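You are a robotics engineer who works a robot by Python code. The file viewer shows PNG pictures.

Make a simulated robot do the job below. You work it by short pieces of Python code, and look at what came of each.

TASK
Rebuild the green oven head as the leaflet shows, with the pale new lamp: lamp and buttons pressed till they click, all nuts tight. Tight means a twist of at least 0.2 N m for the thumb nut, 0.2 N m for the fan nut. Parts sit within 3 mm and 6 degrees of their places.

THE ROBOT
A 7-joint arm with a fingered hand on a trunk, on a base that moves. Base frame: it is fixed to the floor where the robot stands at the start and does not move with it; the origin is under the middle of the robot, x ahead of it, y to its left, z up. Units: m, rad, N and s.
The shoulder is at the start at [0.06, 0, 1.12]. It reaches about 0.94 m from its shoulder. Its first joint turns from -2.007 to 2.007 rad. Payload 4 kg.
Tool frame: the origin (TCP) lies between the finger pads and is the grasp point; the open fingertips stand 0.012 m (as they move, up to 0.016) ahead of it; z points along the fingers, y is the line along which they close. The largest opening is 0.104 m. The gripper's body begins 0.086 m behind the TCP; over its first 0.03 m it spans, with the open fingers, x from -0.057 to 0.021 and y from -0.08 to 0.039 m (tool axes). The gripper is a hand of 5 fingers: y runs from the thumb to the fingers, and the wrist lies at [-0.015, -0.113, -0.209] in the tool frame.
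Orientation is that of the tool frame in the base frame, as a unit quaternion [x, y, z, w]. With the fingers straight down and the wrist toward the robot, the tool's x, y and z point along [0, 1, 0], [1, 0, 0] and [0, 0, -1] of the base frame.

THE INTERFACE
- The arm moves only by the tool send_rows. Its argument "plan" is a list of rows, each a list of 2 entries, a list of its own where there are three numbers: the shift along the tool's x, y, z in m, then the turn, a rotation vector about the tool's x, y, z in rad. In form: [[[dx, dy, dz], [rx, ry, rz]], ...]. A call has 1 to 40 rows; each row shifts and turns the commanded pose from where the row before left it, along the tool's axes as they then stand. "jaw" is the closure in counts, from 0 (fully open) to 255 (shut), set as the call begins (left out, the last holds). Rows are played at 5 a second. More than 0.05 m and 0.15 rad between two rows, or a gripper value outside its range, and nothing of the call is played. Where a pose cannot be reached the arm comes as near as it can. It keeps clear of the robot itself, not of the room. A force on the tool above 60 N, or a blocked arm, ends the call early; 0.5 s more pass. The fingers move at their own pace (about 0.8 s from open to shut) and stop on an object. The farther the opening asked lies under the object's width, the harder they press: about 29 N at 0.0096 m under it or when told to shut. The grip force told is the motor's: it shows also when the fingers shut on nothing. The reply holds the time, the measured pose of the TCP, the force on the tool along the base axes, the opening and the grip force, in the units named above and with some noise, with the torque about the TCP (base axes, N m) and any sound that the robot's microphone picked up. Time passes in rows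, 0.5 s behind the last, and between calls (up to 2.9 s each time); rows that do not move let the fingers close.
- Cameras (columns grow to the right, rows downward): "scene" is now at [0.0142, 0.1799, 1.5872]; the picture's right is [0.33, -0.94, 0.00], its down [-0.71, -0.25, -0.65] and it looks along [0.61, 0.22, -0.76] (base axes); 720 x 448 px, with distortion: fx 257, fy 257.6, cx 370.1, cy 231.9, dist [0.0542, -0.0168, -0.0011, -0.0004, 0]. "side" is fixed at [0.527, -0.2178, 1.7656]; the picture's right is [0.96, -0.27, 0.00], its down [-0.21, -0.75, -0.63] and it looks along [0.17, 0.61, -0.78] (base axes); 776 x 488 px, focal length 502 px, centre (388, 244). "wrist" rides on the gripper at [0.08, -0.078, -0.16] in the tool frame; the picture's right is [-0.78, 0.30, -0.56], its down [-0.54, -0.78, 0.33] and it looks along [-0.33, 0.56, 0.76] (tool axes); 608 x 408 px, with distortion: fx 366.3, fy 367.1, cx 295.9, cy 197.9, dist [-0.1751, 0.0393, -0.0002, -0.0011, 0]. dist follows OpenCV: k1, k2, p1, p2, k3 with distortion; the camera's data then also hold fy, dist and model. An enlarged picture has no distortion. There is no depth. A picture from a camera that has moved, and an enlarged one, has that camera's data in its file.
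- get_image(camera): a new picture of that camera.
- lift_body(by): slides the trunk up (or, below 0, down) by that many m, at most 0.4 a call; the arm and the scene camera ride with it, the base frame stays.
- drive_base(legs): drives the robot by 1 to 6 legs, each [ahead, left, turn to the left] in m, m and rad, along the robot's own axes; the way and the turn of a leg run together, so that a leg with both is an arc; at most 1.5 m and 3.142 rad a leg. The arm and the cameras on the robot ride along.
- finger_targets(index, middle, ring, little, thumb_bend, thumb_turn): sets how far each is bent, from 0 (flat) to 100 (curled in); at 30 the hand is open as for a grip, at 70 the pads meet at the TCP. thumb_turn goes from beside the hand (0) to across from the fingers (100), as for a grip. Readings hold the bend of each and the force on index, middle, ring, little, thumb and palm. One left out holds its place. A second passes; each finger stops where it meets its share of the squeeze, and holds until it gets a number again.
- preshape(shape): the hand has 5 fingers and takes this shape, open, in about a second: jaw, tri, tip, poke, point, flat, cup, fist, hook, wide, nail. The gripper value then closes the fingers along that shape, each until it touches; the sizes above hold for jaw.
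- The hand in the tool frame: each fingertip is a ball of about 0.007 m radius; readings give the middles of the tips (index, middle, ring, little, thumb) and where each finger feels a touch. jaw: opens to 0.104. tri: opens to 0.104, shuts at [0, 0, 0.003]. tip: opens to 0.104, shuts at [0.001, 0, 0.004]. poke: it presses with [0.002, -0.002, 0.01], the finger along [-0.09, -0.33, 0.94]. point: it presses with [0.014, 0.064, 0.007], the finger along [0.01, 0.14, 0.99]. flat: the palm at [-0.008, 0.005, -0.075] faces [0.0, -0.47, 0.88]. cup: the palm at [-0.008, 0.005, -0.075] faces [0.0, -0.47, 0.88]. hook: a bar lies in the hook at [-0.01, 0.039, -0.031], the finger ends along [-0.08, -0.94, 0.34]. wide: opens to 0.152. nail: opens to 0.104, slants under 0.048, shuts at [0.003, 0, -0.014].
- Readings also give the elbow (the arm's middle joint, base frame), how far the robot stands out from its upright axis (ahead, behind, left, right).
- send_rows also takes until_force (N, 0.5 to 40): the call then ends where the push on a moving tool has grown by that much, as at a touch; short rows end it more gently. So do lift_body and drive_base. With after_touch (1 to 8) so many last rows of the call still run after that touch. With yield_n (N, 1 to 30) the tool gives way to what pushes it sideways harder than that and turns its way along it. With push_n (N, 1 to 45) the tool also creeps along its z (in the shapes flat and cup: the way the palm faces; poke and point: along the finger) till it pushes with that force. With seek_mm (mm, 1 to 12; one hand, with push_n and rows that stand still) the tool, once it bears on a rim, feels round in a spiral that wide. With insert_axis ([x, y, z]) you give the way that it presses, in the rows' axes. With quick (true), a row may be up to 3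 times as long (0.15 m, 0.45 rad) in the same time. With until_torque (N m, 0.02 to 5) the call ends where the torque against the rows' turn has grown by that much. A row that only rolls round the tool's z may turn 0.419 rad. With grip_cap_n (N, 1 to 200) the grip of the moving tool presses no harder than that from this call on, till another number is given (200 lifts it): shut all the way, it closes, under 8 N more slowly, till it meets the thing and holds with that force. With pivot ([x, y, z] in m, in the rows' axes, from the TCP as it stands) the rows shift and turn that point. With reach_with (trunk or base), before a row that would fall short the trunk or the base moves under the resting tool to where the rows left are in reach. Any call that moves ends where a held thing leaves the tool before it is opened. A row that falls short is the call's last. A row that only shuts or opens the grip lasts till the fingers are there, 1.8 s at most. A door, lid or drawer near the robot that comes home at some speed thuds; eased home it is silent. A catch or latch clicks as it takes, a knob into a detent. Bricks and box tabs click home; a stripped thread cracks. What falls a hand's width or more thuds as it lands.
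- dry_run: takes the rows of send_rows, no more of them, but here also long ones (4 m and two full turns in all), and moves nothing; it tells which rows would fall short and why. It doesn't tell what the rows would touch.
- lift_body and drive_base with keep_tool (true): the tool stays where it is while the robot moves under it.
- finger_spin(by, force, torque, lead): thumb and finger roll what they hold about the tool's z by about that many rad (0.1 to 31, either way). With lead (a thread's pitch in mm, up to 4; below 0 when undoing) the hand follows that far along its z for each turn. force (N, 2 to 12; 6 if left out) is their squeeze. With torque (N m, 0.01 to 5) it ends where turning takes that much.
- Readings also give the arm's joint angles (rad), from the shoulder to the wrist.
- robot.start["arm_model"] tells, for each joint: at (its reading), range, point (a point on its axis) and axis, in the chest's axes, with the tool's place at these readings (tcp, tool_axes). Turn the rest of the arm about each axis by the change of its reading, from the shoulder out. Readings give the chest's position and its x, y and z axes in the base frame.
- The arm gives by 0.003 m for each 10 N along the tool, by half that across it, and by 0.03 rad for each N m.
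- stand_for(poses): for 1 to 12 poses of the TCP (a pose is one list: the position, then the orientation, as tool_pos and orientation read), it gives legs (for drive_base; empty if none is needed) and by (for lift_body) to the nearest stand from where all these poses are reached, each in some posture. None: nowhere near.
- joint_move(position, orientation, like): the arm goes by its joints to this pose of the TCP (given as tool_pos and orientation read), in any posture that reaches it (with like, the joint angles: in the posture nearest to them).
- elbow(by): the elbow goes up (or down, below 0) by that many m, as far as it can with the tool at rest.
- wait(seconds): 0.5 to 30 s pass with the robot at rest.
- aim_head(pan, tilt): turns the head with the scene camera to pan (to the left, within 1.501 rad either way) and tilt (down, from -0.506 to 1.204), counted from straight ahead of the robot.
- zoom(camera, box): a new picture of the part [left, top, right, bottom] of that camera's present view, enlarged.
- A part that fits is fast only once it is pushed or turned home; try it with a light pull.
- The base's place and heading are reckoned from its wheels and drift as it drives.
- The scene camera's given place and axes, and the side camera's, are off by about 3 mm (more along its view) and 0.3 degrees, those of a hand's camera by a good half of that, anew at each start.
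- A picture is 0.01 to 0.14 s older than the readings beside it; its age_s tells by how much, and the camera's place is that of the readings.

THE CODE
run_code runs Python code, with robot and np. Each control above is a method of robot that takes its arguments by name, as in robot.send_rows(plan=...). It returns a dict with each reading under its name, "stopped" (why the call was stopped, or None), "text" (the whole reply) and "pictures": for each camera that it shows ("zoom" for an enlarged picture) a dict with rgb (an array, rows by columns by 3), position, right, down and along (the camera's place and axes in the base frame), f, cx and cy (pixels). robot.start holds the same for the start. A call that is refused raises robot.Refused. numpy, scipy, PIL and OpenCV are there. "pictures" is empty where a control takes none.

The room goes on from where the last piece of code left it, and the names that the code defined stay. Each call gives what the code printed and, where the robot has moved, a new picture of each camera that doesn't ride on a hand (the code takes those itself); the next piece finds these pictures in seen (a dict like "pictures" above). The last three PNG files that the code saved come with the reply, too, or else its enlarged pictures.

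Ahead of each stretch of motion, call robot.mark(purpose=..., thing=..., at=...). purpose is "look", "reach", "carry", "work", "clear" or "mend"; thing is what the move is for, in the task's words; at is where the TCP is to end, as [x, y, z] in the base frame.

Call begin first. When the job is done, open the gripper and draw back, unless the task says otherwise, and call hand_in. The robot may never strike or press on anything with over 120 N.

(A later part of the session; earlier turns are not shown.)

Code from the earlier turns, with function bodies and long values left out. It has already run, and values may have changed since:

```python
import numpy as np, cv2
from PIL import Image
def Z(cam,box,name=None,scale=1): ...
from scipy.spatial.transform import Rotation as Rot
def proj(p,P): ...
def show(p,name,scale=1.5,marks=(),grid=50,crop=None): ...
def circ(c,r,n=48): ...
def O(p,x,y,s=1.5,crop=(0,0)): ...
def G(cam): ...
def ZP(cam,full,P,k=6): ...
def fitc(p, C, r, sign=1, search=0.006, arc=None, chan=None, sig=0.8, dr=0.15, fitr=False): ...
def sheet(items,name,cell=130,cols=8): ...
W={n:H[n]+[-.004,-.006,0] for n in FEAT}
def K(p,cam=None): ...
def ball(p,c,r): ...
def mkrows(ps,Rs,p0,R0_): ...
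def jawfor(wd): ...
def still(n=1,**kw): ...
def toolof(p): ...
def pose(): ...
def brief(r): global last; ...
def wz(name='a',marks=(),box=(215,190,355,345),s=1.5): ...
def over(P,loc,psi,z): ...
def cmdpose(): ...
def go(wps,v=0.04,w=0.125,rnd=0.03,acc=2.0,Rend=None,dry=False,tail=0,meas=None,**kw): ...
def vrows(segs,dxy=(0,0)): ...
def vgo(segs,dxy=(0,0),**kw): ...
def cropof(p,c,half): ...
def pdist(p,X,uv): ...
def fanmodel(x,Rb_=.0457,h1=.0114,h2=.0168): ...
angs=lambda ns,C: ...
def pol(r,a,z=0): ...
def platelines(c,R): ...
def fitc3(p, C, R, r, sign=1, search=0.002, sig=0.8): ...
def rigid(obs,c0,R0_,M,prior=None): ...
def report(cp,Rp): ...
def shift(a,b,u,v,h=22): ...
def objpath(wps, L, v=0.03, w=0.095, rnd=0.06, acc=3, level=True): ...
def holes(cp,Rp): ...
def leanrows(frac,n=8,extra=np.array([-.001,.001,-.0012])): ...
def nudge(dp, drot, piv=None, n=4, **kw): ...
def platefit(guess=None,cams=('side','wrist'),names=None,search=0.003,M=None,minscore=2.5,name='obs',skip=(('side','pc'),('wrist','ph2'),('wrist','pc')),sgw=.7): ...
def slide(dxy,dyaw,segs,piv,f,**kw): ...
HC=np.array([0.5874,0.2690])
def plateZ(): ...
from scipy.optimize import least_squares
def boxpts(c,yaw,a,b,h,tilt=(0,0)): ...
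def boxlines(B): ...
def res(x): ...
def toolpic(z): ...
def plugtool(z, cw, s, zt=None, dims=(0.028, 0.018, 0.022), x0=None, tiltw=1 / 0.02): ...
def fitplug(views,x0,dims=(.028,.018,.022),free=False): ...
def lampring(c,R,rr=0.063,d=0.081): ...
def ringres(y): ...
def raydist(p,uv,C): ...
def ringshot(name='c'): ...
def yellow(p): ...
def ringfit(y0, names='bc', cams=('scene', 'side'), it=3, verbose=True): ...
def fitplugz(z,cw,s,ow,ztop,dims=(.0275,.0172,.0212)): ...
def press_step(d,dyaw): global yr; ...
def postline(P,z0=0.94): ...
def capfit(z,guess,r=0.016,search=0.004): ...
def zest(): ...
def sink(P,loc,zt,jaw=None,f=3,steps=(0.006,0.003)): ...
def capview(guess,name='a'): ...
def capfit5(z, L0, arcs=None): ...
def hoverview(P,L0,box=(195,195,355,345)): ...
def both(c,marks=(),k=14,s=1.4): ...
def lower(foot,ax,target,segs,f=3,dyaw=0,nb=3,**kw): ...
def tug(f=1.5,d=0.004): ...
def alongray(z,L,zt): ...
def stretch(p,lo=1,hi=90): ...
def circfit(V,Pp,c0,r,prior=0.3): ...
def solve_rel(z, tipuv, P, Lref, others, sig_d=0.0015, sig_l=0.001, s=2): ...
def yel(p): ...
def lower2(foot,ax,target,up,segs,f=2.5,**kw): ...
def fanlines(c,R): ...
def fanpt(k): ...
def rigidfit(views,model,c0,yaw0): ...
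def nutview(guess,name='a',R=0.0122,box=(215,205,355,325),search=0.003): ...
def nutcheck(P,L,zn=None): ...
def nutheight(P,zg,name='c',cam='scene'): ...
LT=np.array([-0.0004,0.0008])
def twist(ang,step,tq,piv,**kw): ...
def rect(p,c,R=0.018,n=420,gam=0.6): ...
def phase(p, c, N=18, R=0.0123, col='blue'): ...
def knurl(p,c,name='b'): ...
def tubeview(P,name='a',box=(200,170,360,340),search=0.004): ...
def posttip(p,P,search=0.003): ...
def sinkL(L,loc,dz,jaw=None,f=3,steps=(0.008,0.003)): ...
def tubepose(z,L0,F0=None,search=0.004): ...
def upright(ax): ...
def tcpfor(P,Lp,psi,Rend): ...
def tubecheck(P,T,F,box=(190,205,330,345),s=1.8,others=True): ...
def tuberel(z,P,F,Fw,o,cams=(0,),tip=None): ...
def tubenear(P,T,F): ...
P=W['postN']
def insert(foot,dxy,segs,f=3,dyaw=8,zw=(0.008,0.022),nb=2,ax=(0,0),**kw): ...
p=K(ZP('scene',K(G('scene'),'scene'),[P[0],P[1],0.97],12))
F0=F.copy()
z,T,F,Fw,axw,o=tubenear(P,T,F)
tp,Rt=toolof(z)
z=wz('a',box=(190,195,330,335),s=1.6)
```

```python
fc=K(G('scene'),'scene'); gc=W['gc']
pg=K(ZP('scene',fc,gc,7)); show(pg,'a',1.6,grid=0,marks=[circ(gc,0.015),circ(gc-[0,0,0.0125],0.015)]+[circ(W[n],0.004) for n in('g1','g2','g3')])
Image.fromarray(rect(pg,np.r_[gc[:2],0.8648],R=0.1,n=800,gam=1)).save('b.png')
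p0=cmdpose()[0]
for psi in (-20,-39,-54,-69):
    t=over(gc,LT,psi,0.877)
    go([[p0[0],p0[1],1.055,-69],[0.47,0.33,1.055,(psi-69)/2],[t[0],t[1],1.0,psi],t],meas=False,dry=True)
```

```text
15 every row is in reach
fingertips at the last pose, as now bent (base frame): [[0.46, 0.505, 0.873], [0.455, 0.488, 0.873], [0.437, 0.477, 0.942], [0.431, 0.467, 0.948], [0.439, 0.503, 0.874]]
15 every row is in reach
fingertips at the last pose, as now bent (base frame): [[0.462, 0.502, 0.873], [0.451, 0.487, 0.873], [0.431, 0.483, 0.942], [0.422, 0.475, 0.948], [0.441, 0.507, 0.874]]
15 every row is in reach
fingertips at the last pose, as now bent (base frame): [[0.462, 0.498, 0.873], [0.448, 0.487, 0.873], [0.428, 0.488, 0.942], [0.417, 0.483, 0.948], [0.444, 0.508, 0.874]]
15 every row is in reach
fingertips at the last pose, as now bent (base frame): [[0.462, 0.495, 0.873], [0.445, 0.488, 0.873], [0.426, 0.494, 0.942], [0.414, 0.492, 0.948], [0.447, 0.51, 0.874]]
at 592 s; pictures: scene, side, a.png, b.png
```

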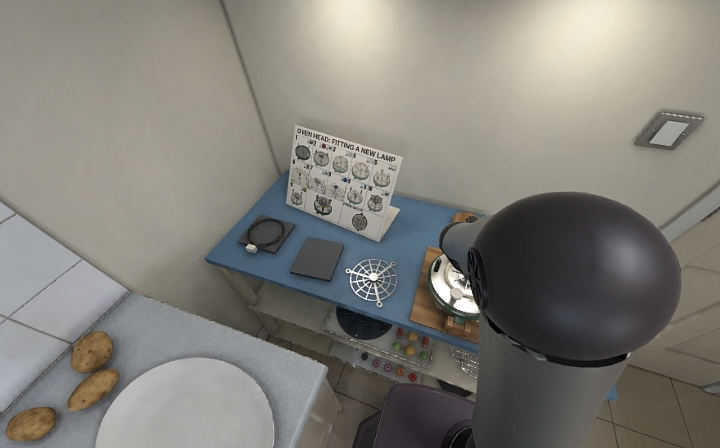

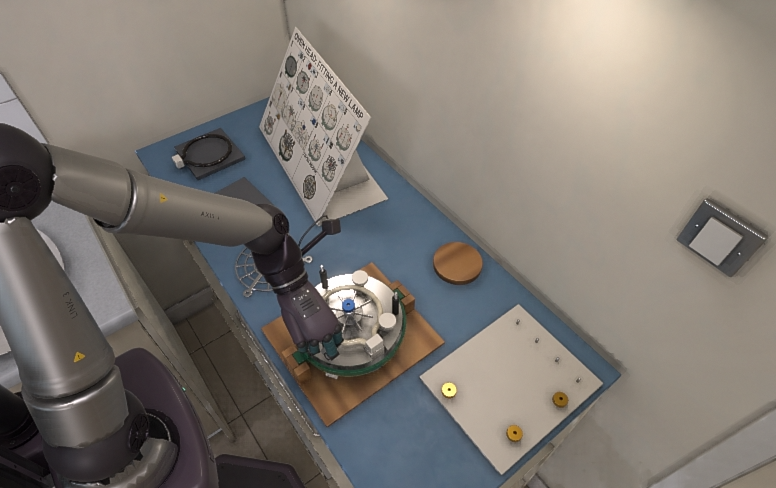

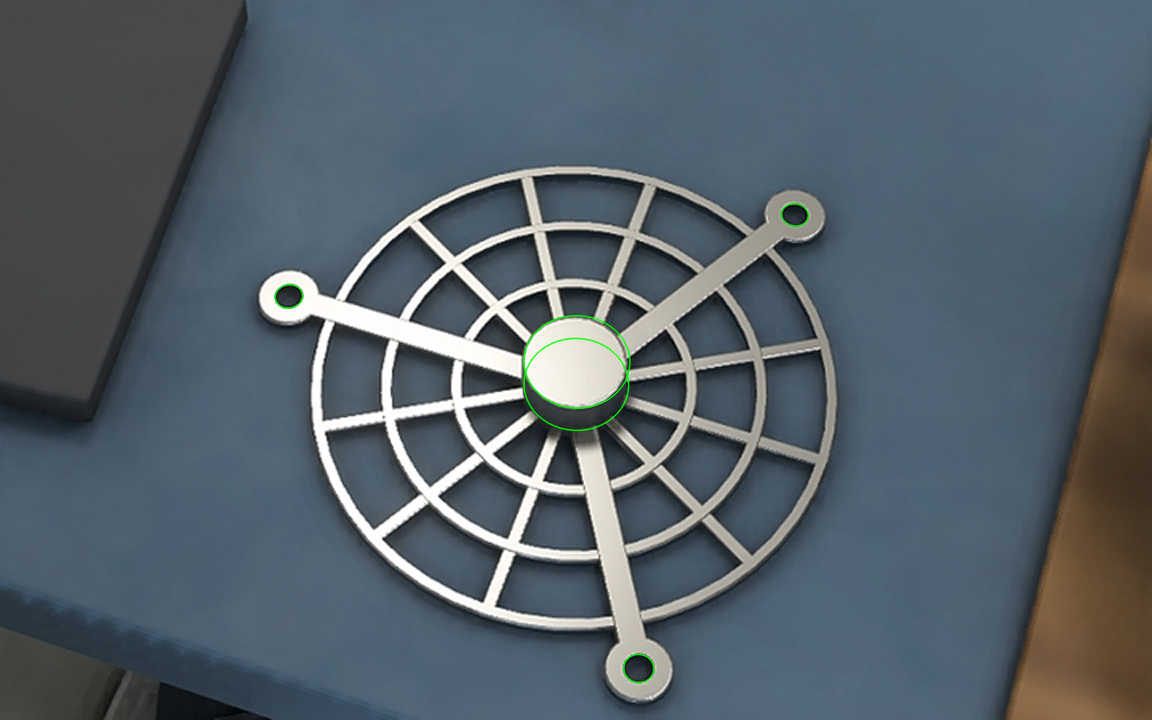

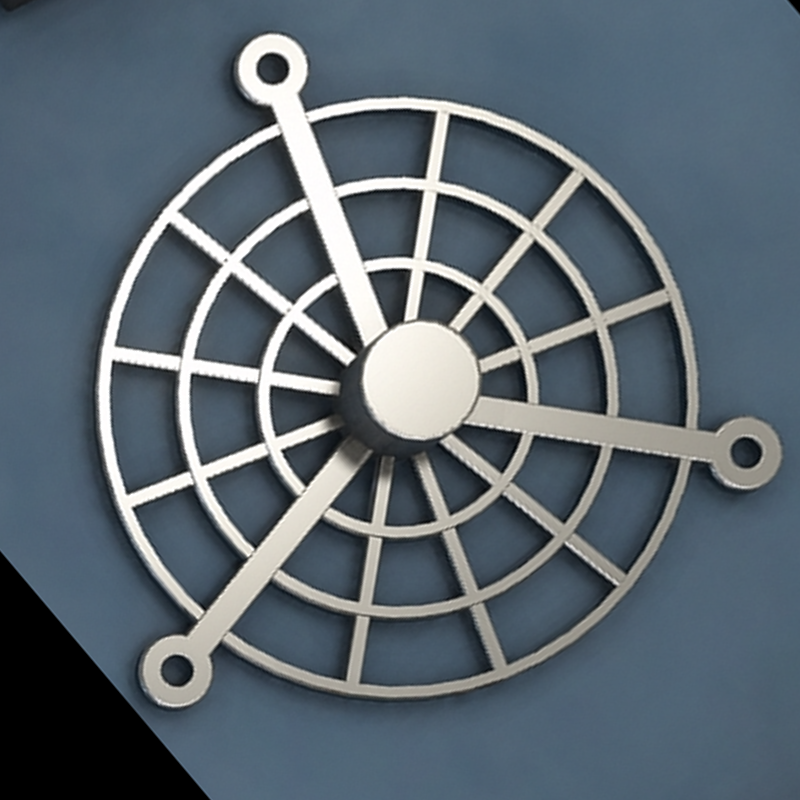

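```python
robot.mark(purpose='clear',thing='black tube',at=[*P[:2],1.045])
r=still(1,jaw=jawfor(0.046))
LG=np.array([-0.0002,0.0006]); psi=-54; t=over(gc,LG,psi,0.905); p0=cmdpose()[0]
robot.mark(purpose='reach',thing='guard',at=over(gc,LG,psi,0.8775)[:3])
r=go([[p0[0],p0[1],1.06,-69],[0.475,0.34,1.06,-61],[t[0],t[1],1.02,psi],t],meas=False)
def hubview(C,name='a',box=(190,190,370,350),search=0.004):
    z=K(Z('wrist',box),'wrist'); tp,Rt=toolof(z); X,s_,rr=fitc(z,C,0.0145,0,search,fitr=True); print('hub in tool',(Rt.T@(X-tp)*1000).round(1),round(s_,1),'r',round(rr*1000,2),'off',((X-C)*1000).round(1),'z',tp[2].round(4),last['tool_pos'][2])
    show(z,name,1.7,grid=0,marks=[circ(X,rr),circ(X-[0,0,0.0125],0.015)]+[ball(z,tp+Rt@np.array(t),.0065) for t in np.array(last['fingertips'])[[0,1,4]]]); return z,X,Rt.T@(X-tp)
z,X,L=hubview(gc)
ps=K(ZP('side',K(G('side'),'side'),np.r_[HC[:2],0.97],4.5)); show(ps,'b',1.4,grid=0,marks=[W[n] for n in('postF','postN','postL')]+[circ([*W[n][:2],0.9895],0.0068) for n in('postF','postN','postL')])
```

```text
t=593.5 p=[0.531  0.2036 0.9813] psi=-69.1 tilt=[-0.02  -0.002] F=[-0.4, 0.2, -0.2] T=[-0.05, -0.04, -0.03] w=0.0452 gf=0.0 ff=[0.0, 0.0, 0.0, 0.1, 0.0, 0.1]
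   ! ['mean force: [-0.06, -0.23, 0.06]']
t=597.0 p=[0.4504 0.4984 0.9048] psi=-53.9 tilt=[ 0.003 -0.003] F=[-0.7, -0.7, -0.3] T=[0.0, 0.0, -0.03] w=0.0452 gf=0.2 ff=[0.0, 0.0, 0.1, 0.0, 0.0, 0.0]
   q [-1.136, 0.866, -0.319, 1.477, -0.291, 1.227, 2.33]
hub in tool [-0.   1.  29.8] 8.5 r 14.4 off [ 1.3 -1.2  0. ] z 0.9071 0.9048
at 597 s; pictures: scene, side, a.png, b.png
```

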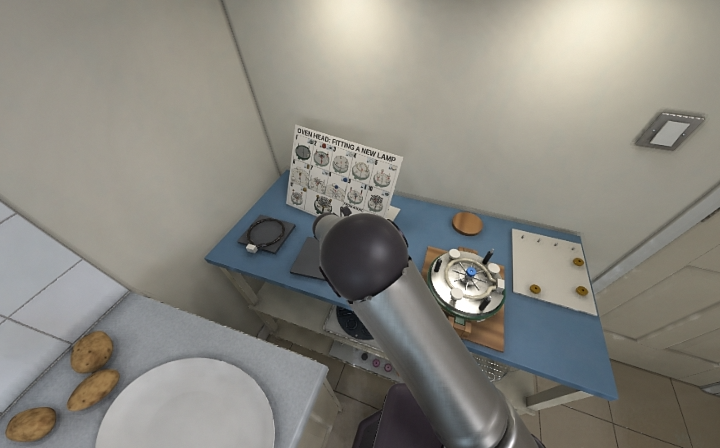

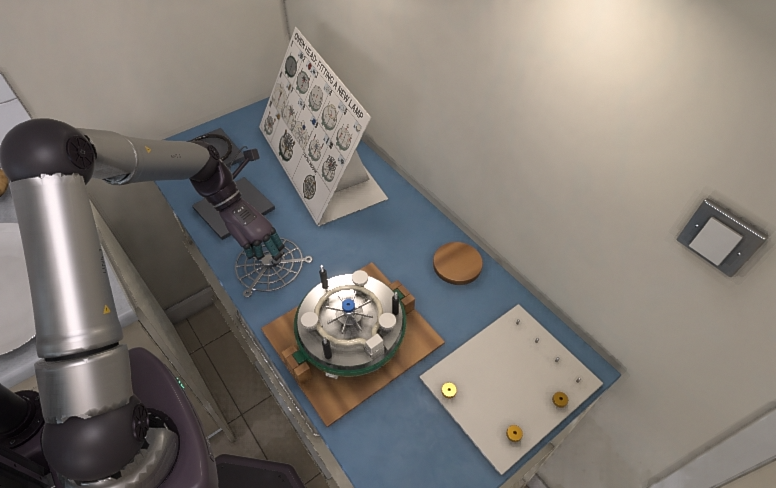

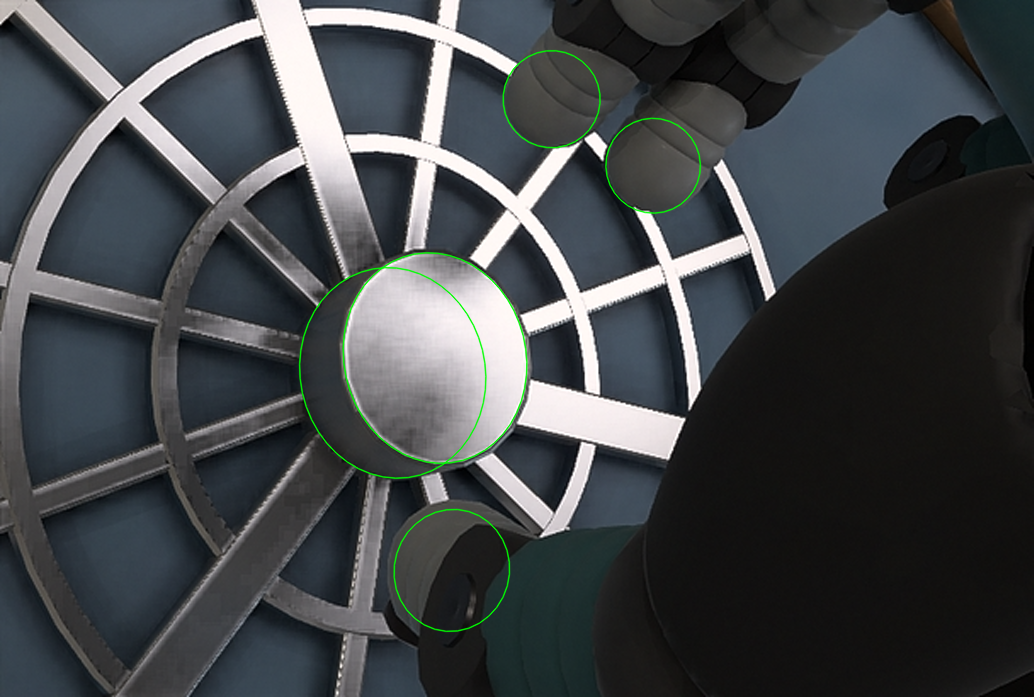

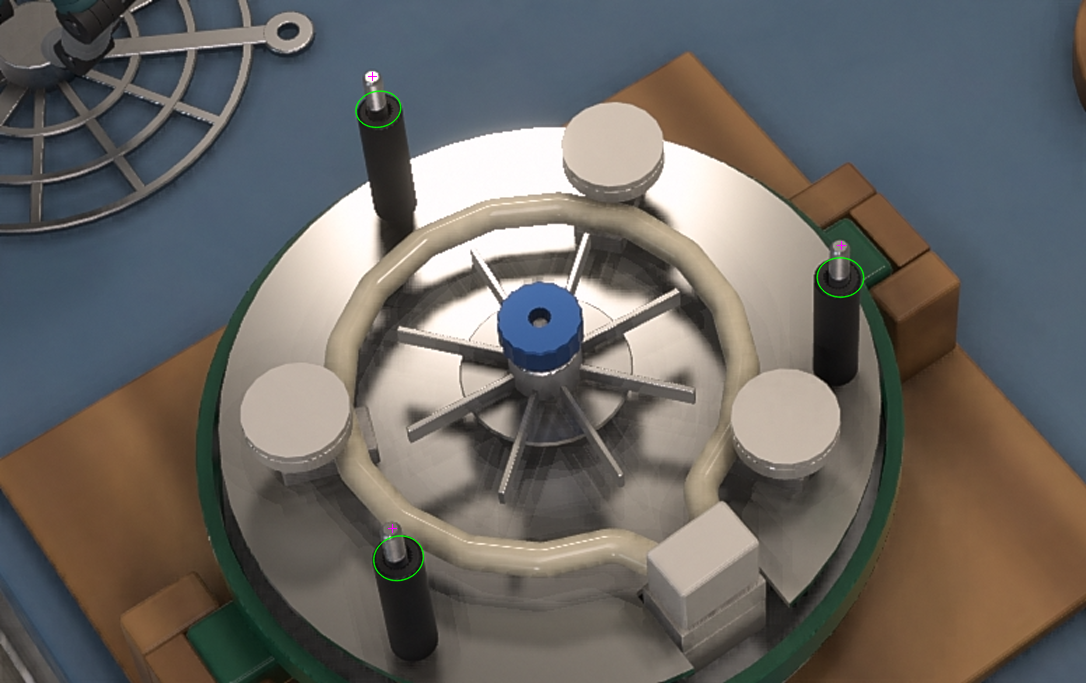

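```python
fs=K(G('side'),'side'); fc=K(G('scene'),'scene'); PT={}; items=[]
for n in ('postL','postF','postN'):
    out={}
    for cam,full in (('side',fs),('scene',fc)):
        p=K(ZP(cam,full,W[n],26)); X_,s_,_=fitc(p,W[n],0.0019,0,0.0012); out[cam]=X_; items.append((p,X_,0.0019,f'{cam} {n} {s_:.1f}'))
    PT[n]=out; print(n,((out['side']-W[n])*1000).round(2),((out['scene']-W[n])*1000).round(2))
sheet(items,'b',cols=6,cell=200)
r=sinkL(L+[0.0003,-0.0003,0],LG,zest()-0.8772,f=2.5,steps=(0.007,0.002))
z,X,L=hubview(gc); print(last['fingertips'])
```

```text
postL [-0.13 -0.17  0.  ] [-0.31 -0.27  0.  ]
postF [-0.25 -0.15  0.  ] [-0.41 -0.32  0.  ]
postN [-0.49 -0.08  0.  ] [-0.64 -0.14  0.  ]
err [0.42 0.21] down 28.6
t=599.1 p=[0.4499 0.5007 0.8769] psi=-53.9 tilt=[ 0.001 -0.002] F=[0.3, -0.6, 0.5] T=[-0.02, -0.02, 0.01] w=0.0452 gf=0.2 ff=[0.0, 0.0, 0.0, 0.0, 0.1, 0.0]
hub in tool [-0.   0.5 -0.7] 7.0 r 14.48 off [0.4 0.6 0. ] z 0.8766 0.8769
[[0.0089, 0.0299, 0.0045], [-0.0087, 0.0298, 0.0041], [-0.0256, -0.0071, -0.0549], [-0.0368, -0.0084, -0.0626], [0.0001, -0.0313, 0.0031]]
at 599 s; pictures: scene, side, b.png, a.png
```

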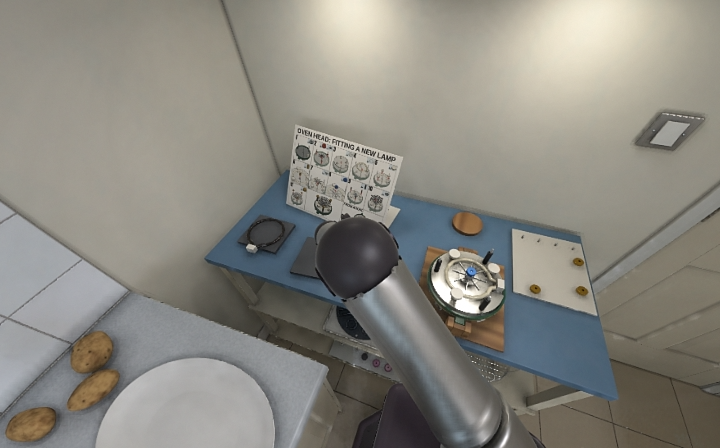

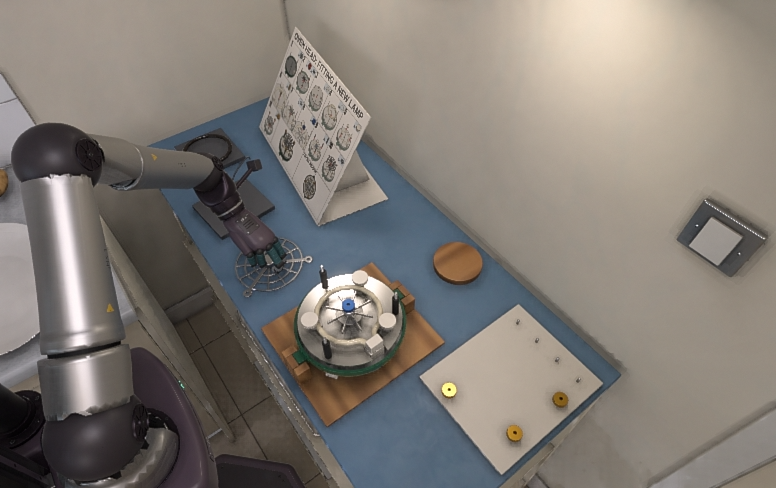

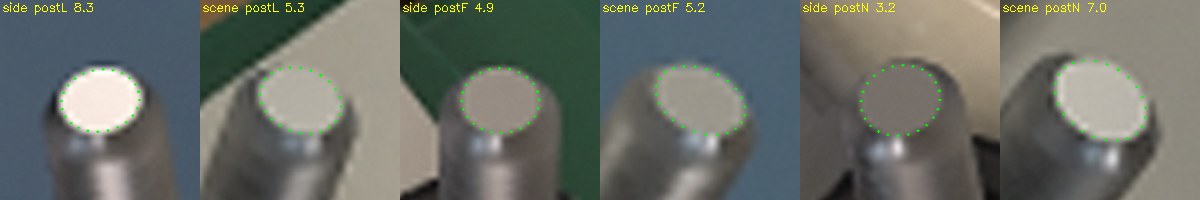

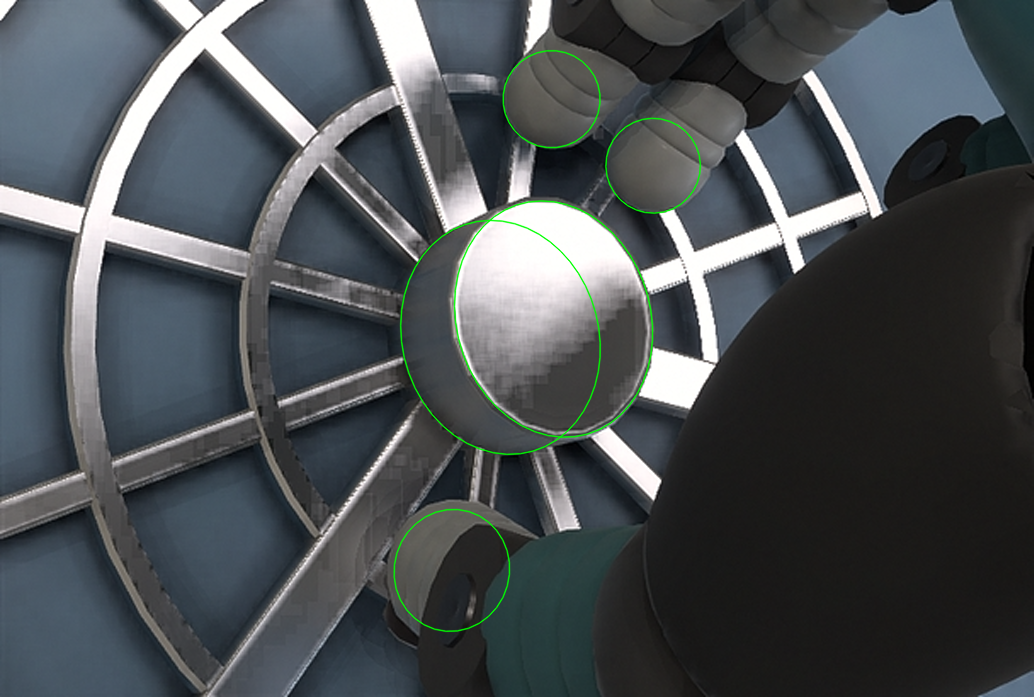

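```python
for n in PT: W[n]=PT[n]['side']
PC=np.mean([W[n] for n in PT],0); print('posts centre',PC,[ (round(np.linalg.norm(W[n]-PC)*1000,2),round(np.degrees(np.arctan2(*(W[n]-PC)[1::-1])),2)) for n in PT])
r=still(1,jaw=255,grip_cap_n=10); print(r['fingertips'])
robot.mark(purpose='carry',thing='guard',at=[PC[0],PC[1],1.0045])
r=vgo([(0,1),(-0.004,0.004),(-0.021,0.011)]); print(r['fingertips'])
GM={n:(0.088*np.array([np.cos(np.radians(a)),np.sin(np.radians(a)),0]),0.0038,1) for n,a in (('L',111),('F',-9),('N',-129))}
GM['hub']=(np.array([0,0,0.0125]),0.0145,0)
G('wrist'); pw=K(G('wrist'),'wrist'); show(pw,'a',1.7)
ps=K(ZP('side',K(G('side'),'side'),gc+[0,0,0.015],5)); show(ps,'b',1.4,grid=0,marks=[circ(np.r_[gc[:2],0.8648+0.025]+GM[n][0],0.004) for n in 'LFN'])
```

```text
posts centre [0.5871 0.2689 1.0062] [(np.float64(88.12), np.float64(110.72)), (np.float64(88.1), np.float64(-9.27)), (np.float64(88.13), np.float64(-129.26))]
t=600.5 p=[0.4496 0.5009 0.8769] psi=-53.8 tilt=[-0.001 -0.004] F=[0.1, 0.0, -0.8] T=[0.04, -0.02, 0.02] w=0.023 gf=7.2 ff=[3.2, 2.2, 0.1, 0.0, 5.6, 0.0]
   ! ['mean force: [0.18, -0.11, 0.34]', 'touch: [[0.0055, 0.0118, 0.0039], [-0.0064, 0.0129, 0.0038], -, -, [-0.0005, -0.015, 0.0035]]']
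[[0.0086, 0.0167, 0.0039], [-0.008, 0.0167, 0.0041], [-0.0257, -0.0064, -0.0587], [-0.0364, -0.0082, -0.0632], [-0.0004, -0.0205, 0.0031]]
t=602.1 p=[0.4502 0.5012 0.9016] psi=-53.8 tilt=[ 0.001 -0.004] F=[-0.3, 0.4, -1.7] T=[-0.01, 0.02, 0.01] w=0.023 gf=10.1 ff=[4.8, 4.0, 0.0, 0.1, 8.9, 0.0]
   ! ['touch: [[0.0058, 0.0131, 0.004], [-0.0065, 0.013, 0.0042], -, -, [0.0004, -0.0159, 0.0028]]']
[[0.0086, 0.0167, 0.0039], [-0.0093, 0.0173, 0.004], [-0.0254, -0.0034, -0.0661], [-0.0382, -0.0053, -0.0714], [0.0006, -0.0205, 0.0026]]
at 602 s; pictures: scene, side, a.png, b.png
```

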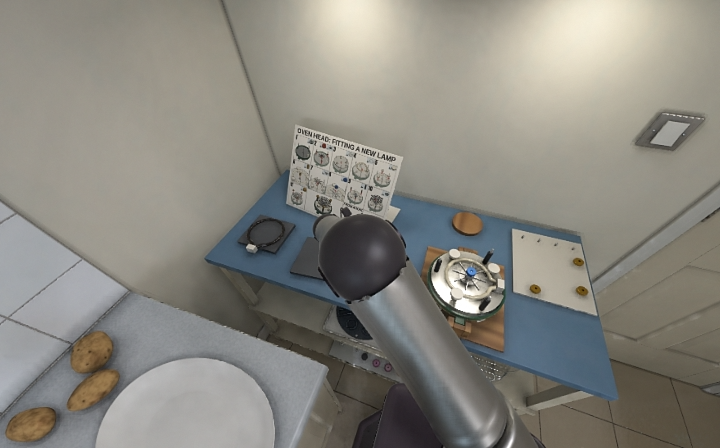

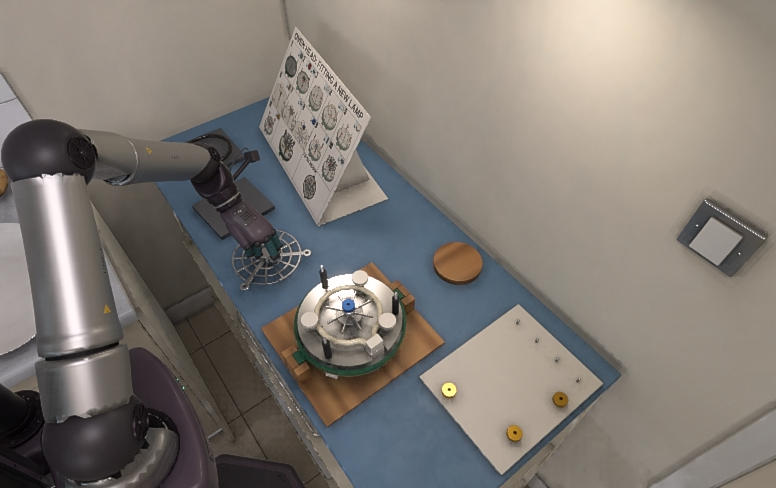

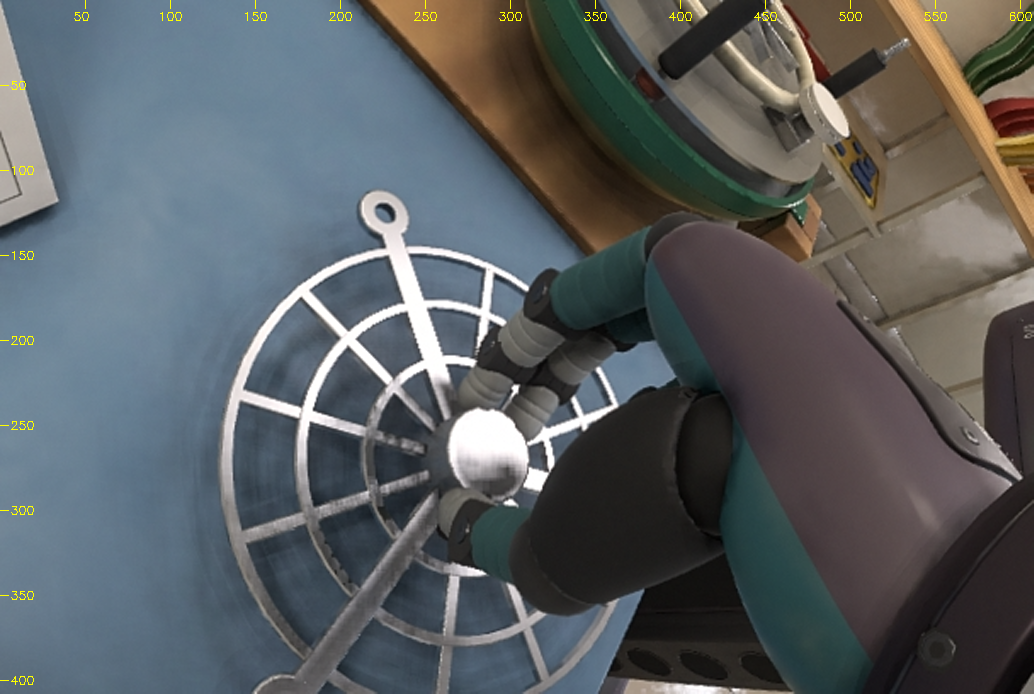

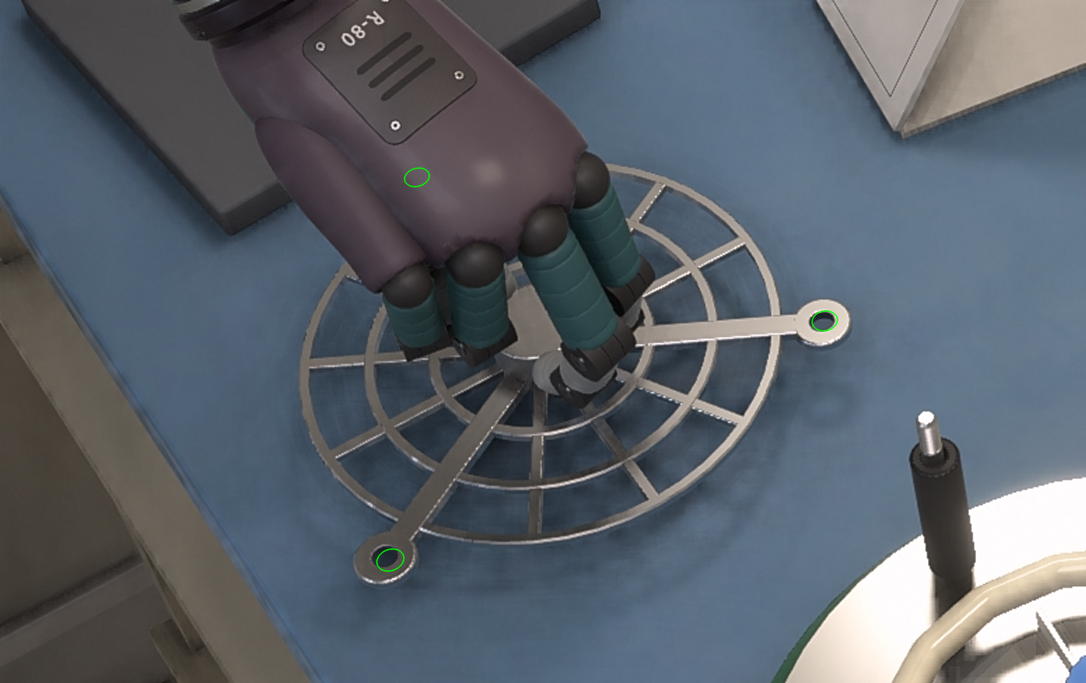

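```python
z,X,L=hubview(gc+[0,0,0.025]); psi=-54.2; t=over(PC,L,psi,1.034); p0=cmdpose()[0]
r=go([[p0[0]+0.003,p0[1]-0.004,1.055,psi],[t[0]-0.015,t[1]+0.025,1.05,psi],t],meas=False,v=0.03,rnd=0.035)
tp,Rt=pose(); GL=L.copy()
def gmarks(c,R): return [c+(circ(GM[n][0],0.004))@R.T for n in 'LFN']+[c+circ([0,0,0],0.075)@R.T,c+circ([0,0,0.0125],0.0145)@R.T]
c=tp+Rt@(GL+[0,0,0.0125]); R=np.eye(3); mk=gmarks(c,R)+[circ(W[n],0.002) for n in PT]
show(K(G('wrist'),'wrist'),'a',1.7,marks=mk,grid=0)
o=both(np.r_[PC[:2],1.01],marks=mk,k=5,s=1.4)
```

```text
hub in tool [ 1.  -1.6 -2.3] 6.2 r 14.26 off [0.2 2.8 0. ] z 0.9 0.9016
t=605.9 p=[0.5857 0.2686 1.0343] psi=-54.3 tilt=[ 0.001 -0.004] F=[0.2, -0.4, -2.3] T=[-0.03, 0.0, 0.0] w=0.0212 gf=9.9 ff=[5.5, 4.0, 0.1, 0.1, 9.0, 0.0]
   ! ['touch: [[0.0063, 0.012, 0.0031], [-0.0058, 0.0124, 0.0039], -, -, [-0.0001, -0.0149, 0.0031]]']
   q [-0.859, 0.358, -0.557, 1.895, -0.531, 1.051, 1.925]
at 606 s; pictures: scene, side, a.png, b.png, c.png
```

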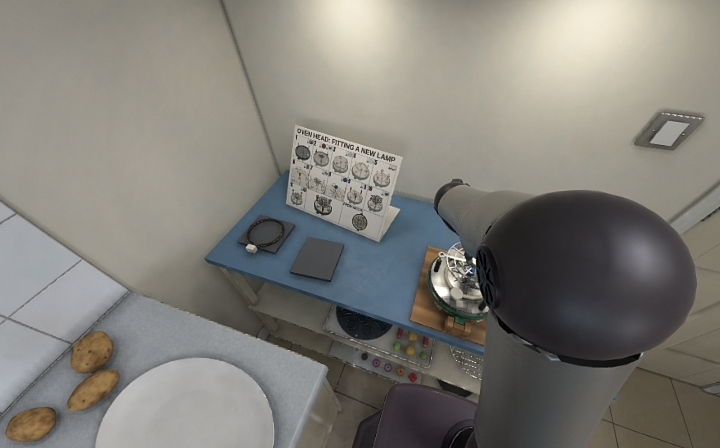

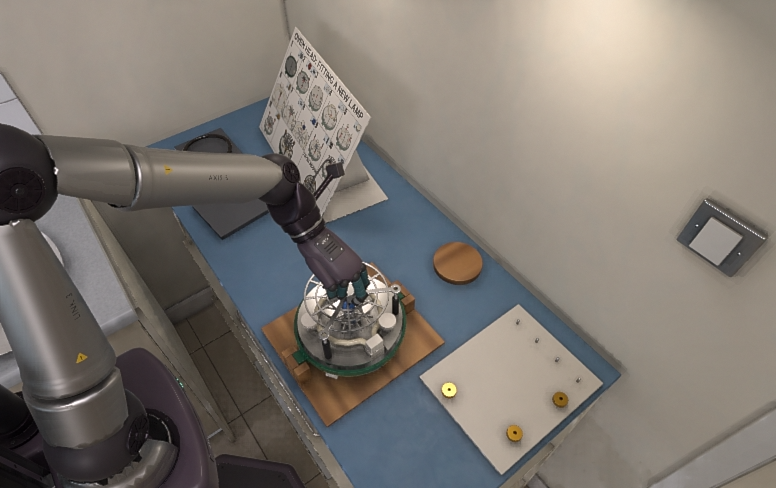

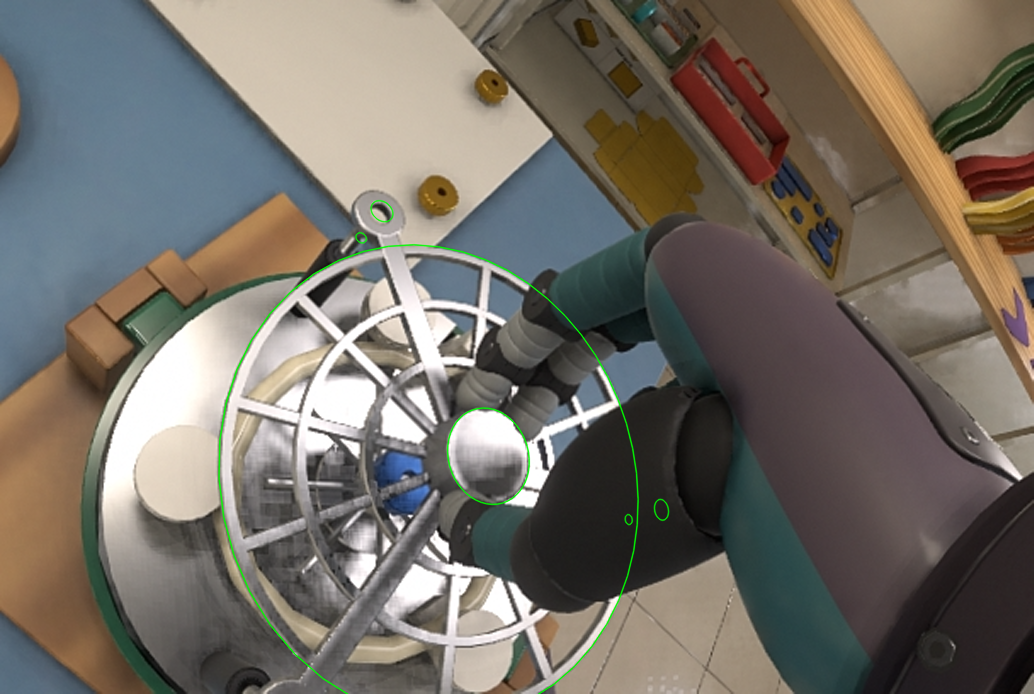

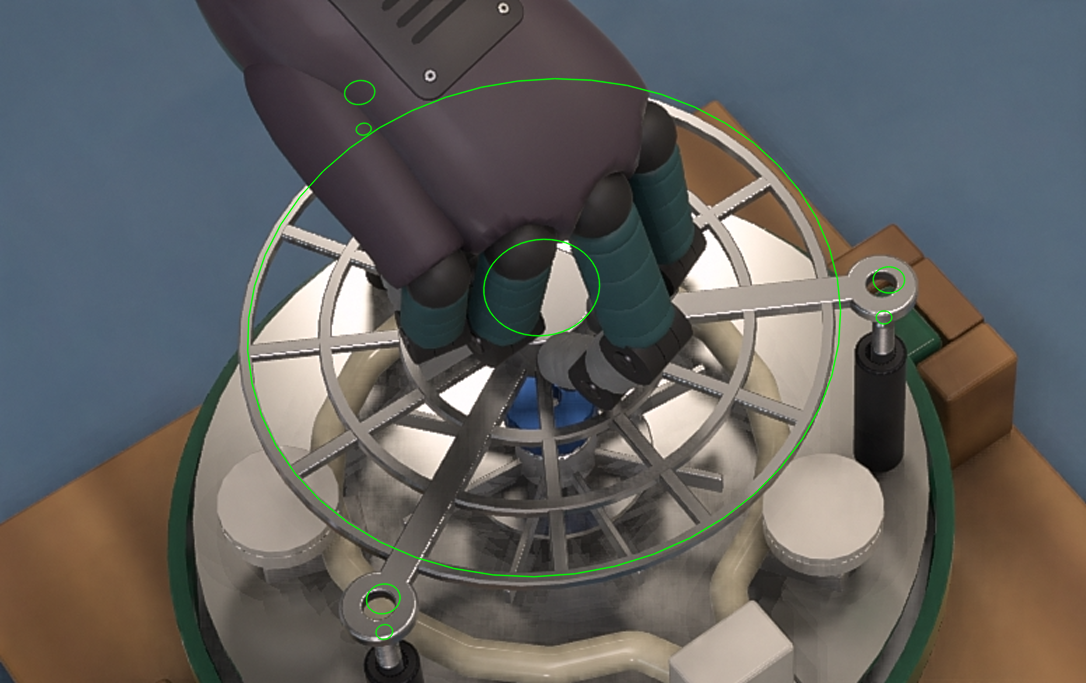

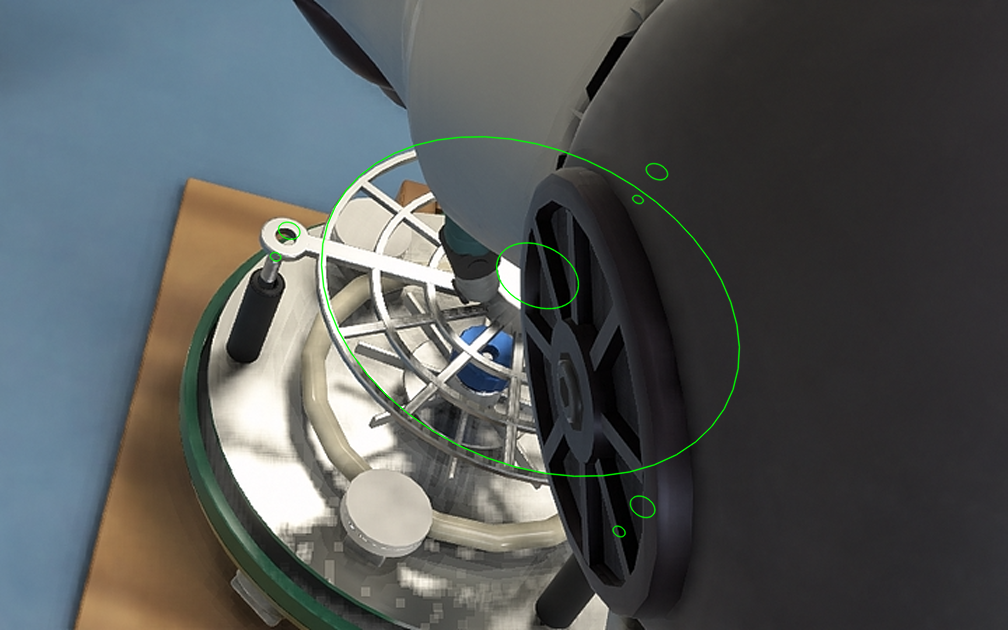

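```python
def gshots(c,R,name='a',lst=(('scene','L',30),('side','F',30),('side','N',30),('wrist','F',8))):
    S={}; ims=[]; full={cam:K(G(cam),cam) for cam in set(l[0] for l in lst)}
    for cam,n,k in lst:
        X=c+R@GM[n][0]; p=K(ZP(cam,full[cam],X-[0,0,0.004],k)); S[cam,n]=p
        show(p,'tmp',1.0,grid=0); im=np.array(Image.open('tmp.png')); h,w=im.shape[:2]; x0,y0=(w-400)//2,(h-400)//2; p['crop']=(x0,y0)
        ims.append(im[y0:y0+400,x0:x0+400])
    Image.fromarray(np.vstack([np.hstack(ims[:2]),np.hstack(ims[2:])])).resize((1200,1200),Image.LANCZOS).save(name+'.png'); return S
S=gshots(c,R)
zh=K(Z('wrist',(190,190,370,350)),'wrist')
```

```text
at 606 s; pictures: tmp.png, a.png
```

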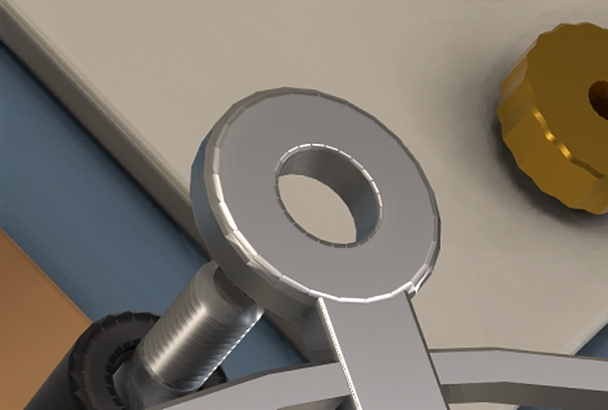

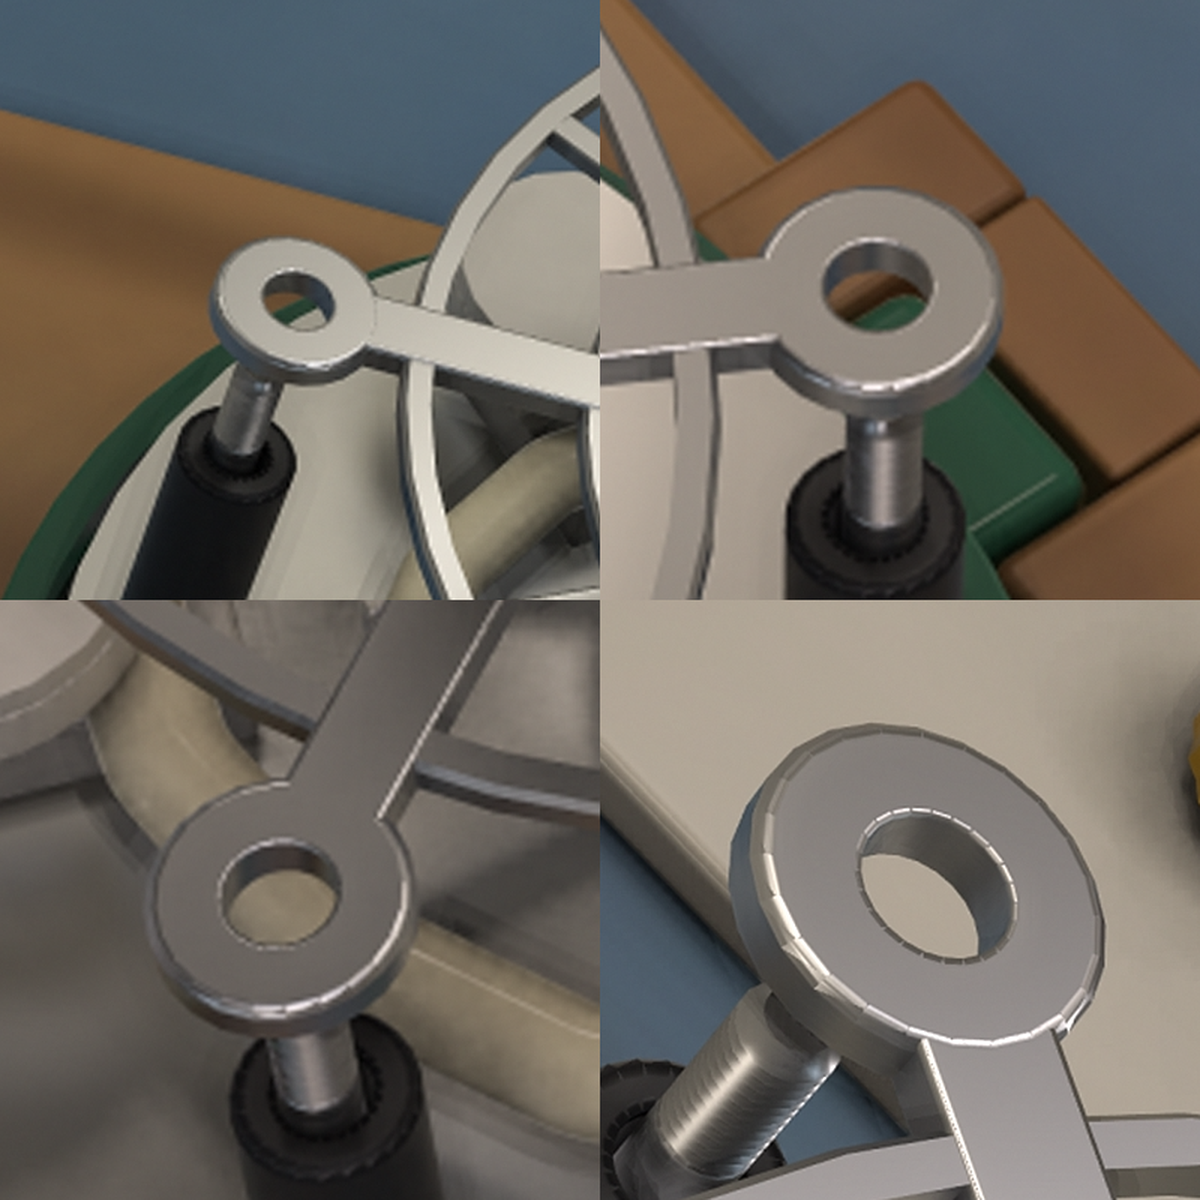

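```python
def gfit(S,U,tipF,zh,c0,R0):
    tp,Rt=toolof(zh); Xh,s_,rr=fitc(zh,c0+R0@GM['hub'][0],0.0145,0,0.003,fitr=True); hub=proj(zh,Xh)
    ob=[(S[k],k[1],np.array(O(S[k],*uv,1.5,S[k]['crop'])[1:]),k[0]=='wrist') for k,uv in U.items()]+[(zh,'hub',hub,True)]
    pw=S['wrist','F']; tu=np.array(O(pw,*tipF,1.5,pw['crop'])[1:]) if tipF is not None else None
    def res(x):
        R=Rot.from_rotvec(x[3:6]).as_matrix()@R0; e=[]
        for p,n,uv,w in ob:
            X=c0+x[:3]+R@GM[n][0]-(x[6:9] if w else 0); e+=list((proj(p,X)-uv)*np.linalg.norm(X-p['position'])/p['f']/0.0002)
        if tu is not None: e+=list((proj(pw,W['postF']-x[6:9])-tu)*np.linalg.norm(W['postF']-pw['position'])/pw['f']/0.0003)
        hz=(Rt.T@(c0+x[:3]+R@GM['hub'][0]-x[6:9]-tp))[2]
        return np.r_[e,x[6:9]/0.0015,x[3:5]/0.03,(hz+0.0007)/0.001]
    sol=least_squares(res,np.zeros(9),x_scale=[.001]*3+[.01]*3+[.001]*3); x=sol.x; R=Rot.from_rotvec(x[3:6]).as_matrix()@R0; c=c0+x[:3]
    cov=np.linalg.inv(sol.jac.T@sol.jac); print('res',sol.fun.round(1)); print('sd',(np.sqrt(np.diag(cov))*1000).round(2))
    print('c-PC',((c-PC)*1000).round(2),'rot deg',np.degrees(Rot.from_matrix(R).as_rotvec()).round(2),'hand err',(x[6:]*1000).round(2))
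    for n in 'LFN': print(n,((c+R@GM[n][0]-W['post'+n])*1000).round(2))
    return c,R,x[6:9]
GM.update({n:(0.0881*np.array([np.cos(np.radians(a)),np.sin(np.radians(a)),0]),0.0038,1) for n,a in (('L',110.73),('F',-9.27),('N',-129.27))})
c,R,d=gfit(S,{('scene','L'):(298,299.5),('side','F'):(279.5,287),('side','N'):(281,294.5),('wrist','F'):(338,286.5)},(203,418),zh,c,np.eye(3))
```

```text
res [-0.3  0.1  0.4 -0.  -0.5  0.3 -0.3 -0.1  0.2 -0.3  0.   0.8 -0.7  0.4 -0.4  0.1  0.1 -0.6]
sd [0.14 0.15 0.28 3.53 3.11 1.68 0.19 0.32 0.5 ]
c-PC [-0.75 -1.19 16.2 ] rot deg [0.22 0.22 0.59] hand err [-1.12  0.58 -0.65]
L [-1.61 -1.54 16.65]
F [-0.61 -0.29 15.81]
N [-0.04 -1.72 16.14]
at 606 s; pictures: none, as the robot has not moved
```

```python
def gmove(c,R,d,segs,f=3,nb=2,extra=(0,0),**kw):
    pc,Rc=cmdpose(); pm,Rm=pose(); B=c-d+(pc-pm); rv=-Rot.from_matrix(R).as_rotvec(); dxy=(PC-c)[:2]+extra; ps=[];Rs=[];zs=[]
    for dd,step in segs:
        n=max(1,int(np.ceil(abs(dd)/step-1e-6))); zs+=[dd/n]*n
    for k,zz in enumerate(np.cumsum(zs)):
        t=min(1,(k+1)/nb); Q=Rot.from_rotvec(rv*t).as_matrix(); ps.append(B+Q@(pc-B)+np.r_[dxy,0]*t-[0,0,zz]); Rs.append(Q@Rc)
    rows=mkrows(ps,Rs,pc,Rc); t=robot.dry_run(plan=rows)['text']
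    if not t.startswith('every'): raise RuntimeError(t)
    z0=last['tool_pos'][2]; r=brief(robot.send_rows(plan=rows,until_force=f,**kw)); print('   sunk',round((z0-r['tool_pos'][2])*1000,1),round((pm[2]-pose()[0][2])*1000,1)); return r
r=gmove(c,R,d,[(0.0102,0.0035)])
c=np.r_[PC[:2],c[2]-0.0102]; R=np.eye(3)
def gshots(c,R,name='a',lst=(('scene','L',30),('side','F',30),('side','N',30),('wrist','F',8))):
    S={}; ims=[]; full={cam:K(G(cam),cam) for cam in set(l[0] for l in lst)}
    for cam,n,k in lst:
        X=c+R@GM[n][0]; p=K(ZP(cam,full[cam],X-[0,0,0.004],k)); S[cam,n]=p
        im=p['rgb']; h,w=im.shape[:2]; x0,y0=(w-400)//2,(h-400)//2; p['crop']=(x0,y0)
        ims.append(im[y0:y0+400,x0:x0+400])
    Image.fromarray(np.vstack([np.hstack(ims[:2]),np.hstack(ims[2:])])).resize((1200,1200),Image.LANCZOS).save(name+'.png'); return S
S=gshots(c,R); zh=K(Z('wrist',(190,190,370,350)),'wrist')
for k,p in S.items(): print(k,((proj(p,c+GM[k[1]][0])-p['crop']+.5)*1.5-.5).round(1))
```

```text
t=607.0 p=[0.587  0.2675 1.0248] psi=-54.8 tilt=[-0.008  0.004] F=[-0.5, -0.4, -0.8] T=[0.02, 0.01, 0.0] w=0.0217 gf=10.2 ff=[5.4, 4.6, 0.1, 0.0, 8.9, 0.0]
   ! ['touch: [[0.0061, 0.0118, 0.004], [-0.0059, 0.0122, 0.0033], -, -, [0.0, -0.0155, 0.0032]]']
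   sunk 9.5 9.6
('scene', 'L') [307.4 279.8]
('side', 'F') [301.3 270.7]
('side', 'N') [294.5 273. ]
('wrist', 'F') [339.9 267.6]
at 607 s; pictures: scene, side, a.png
```

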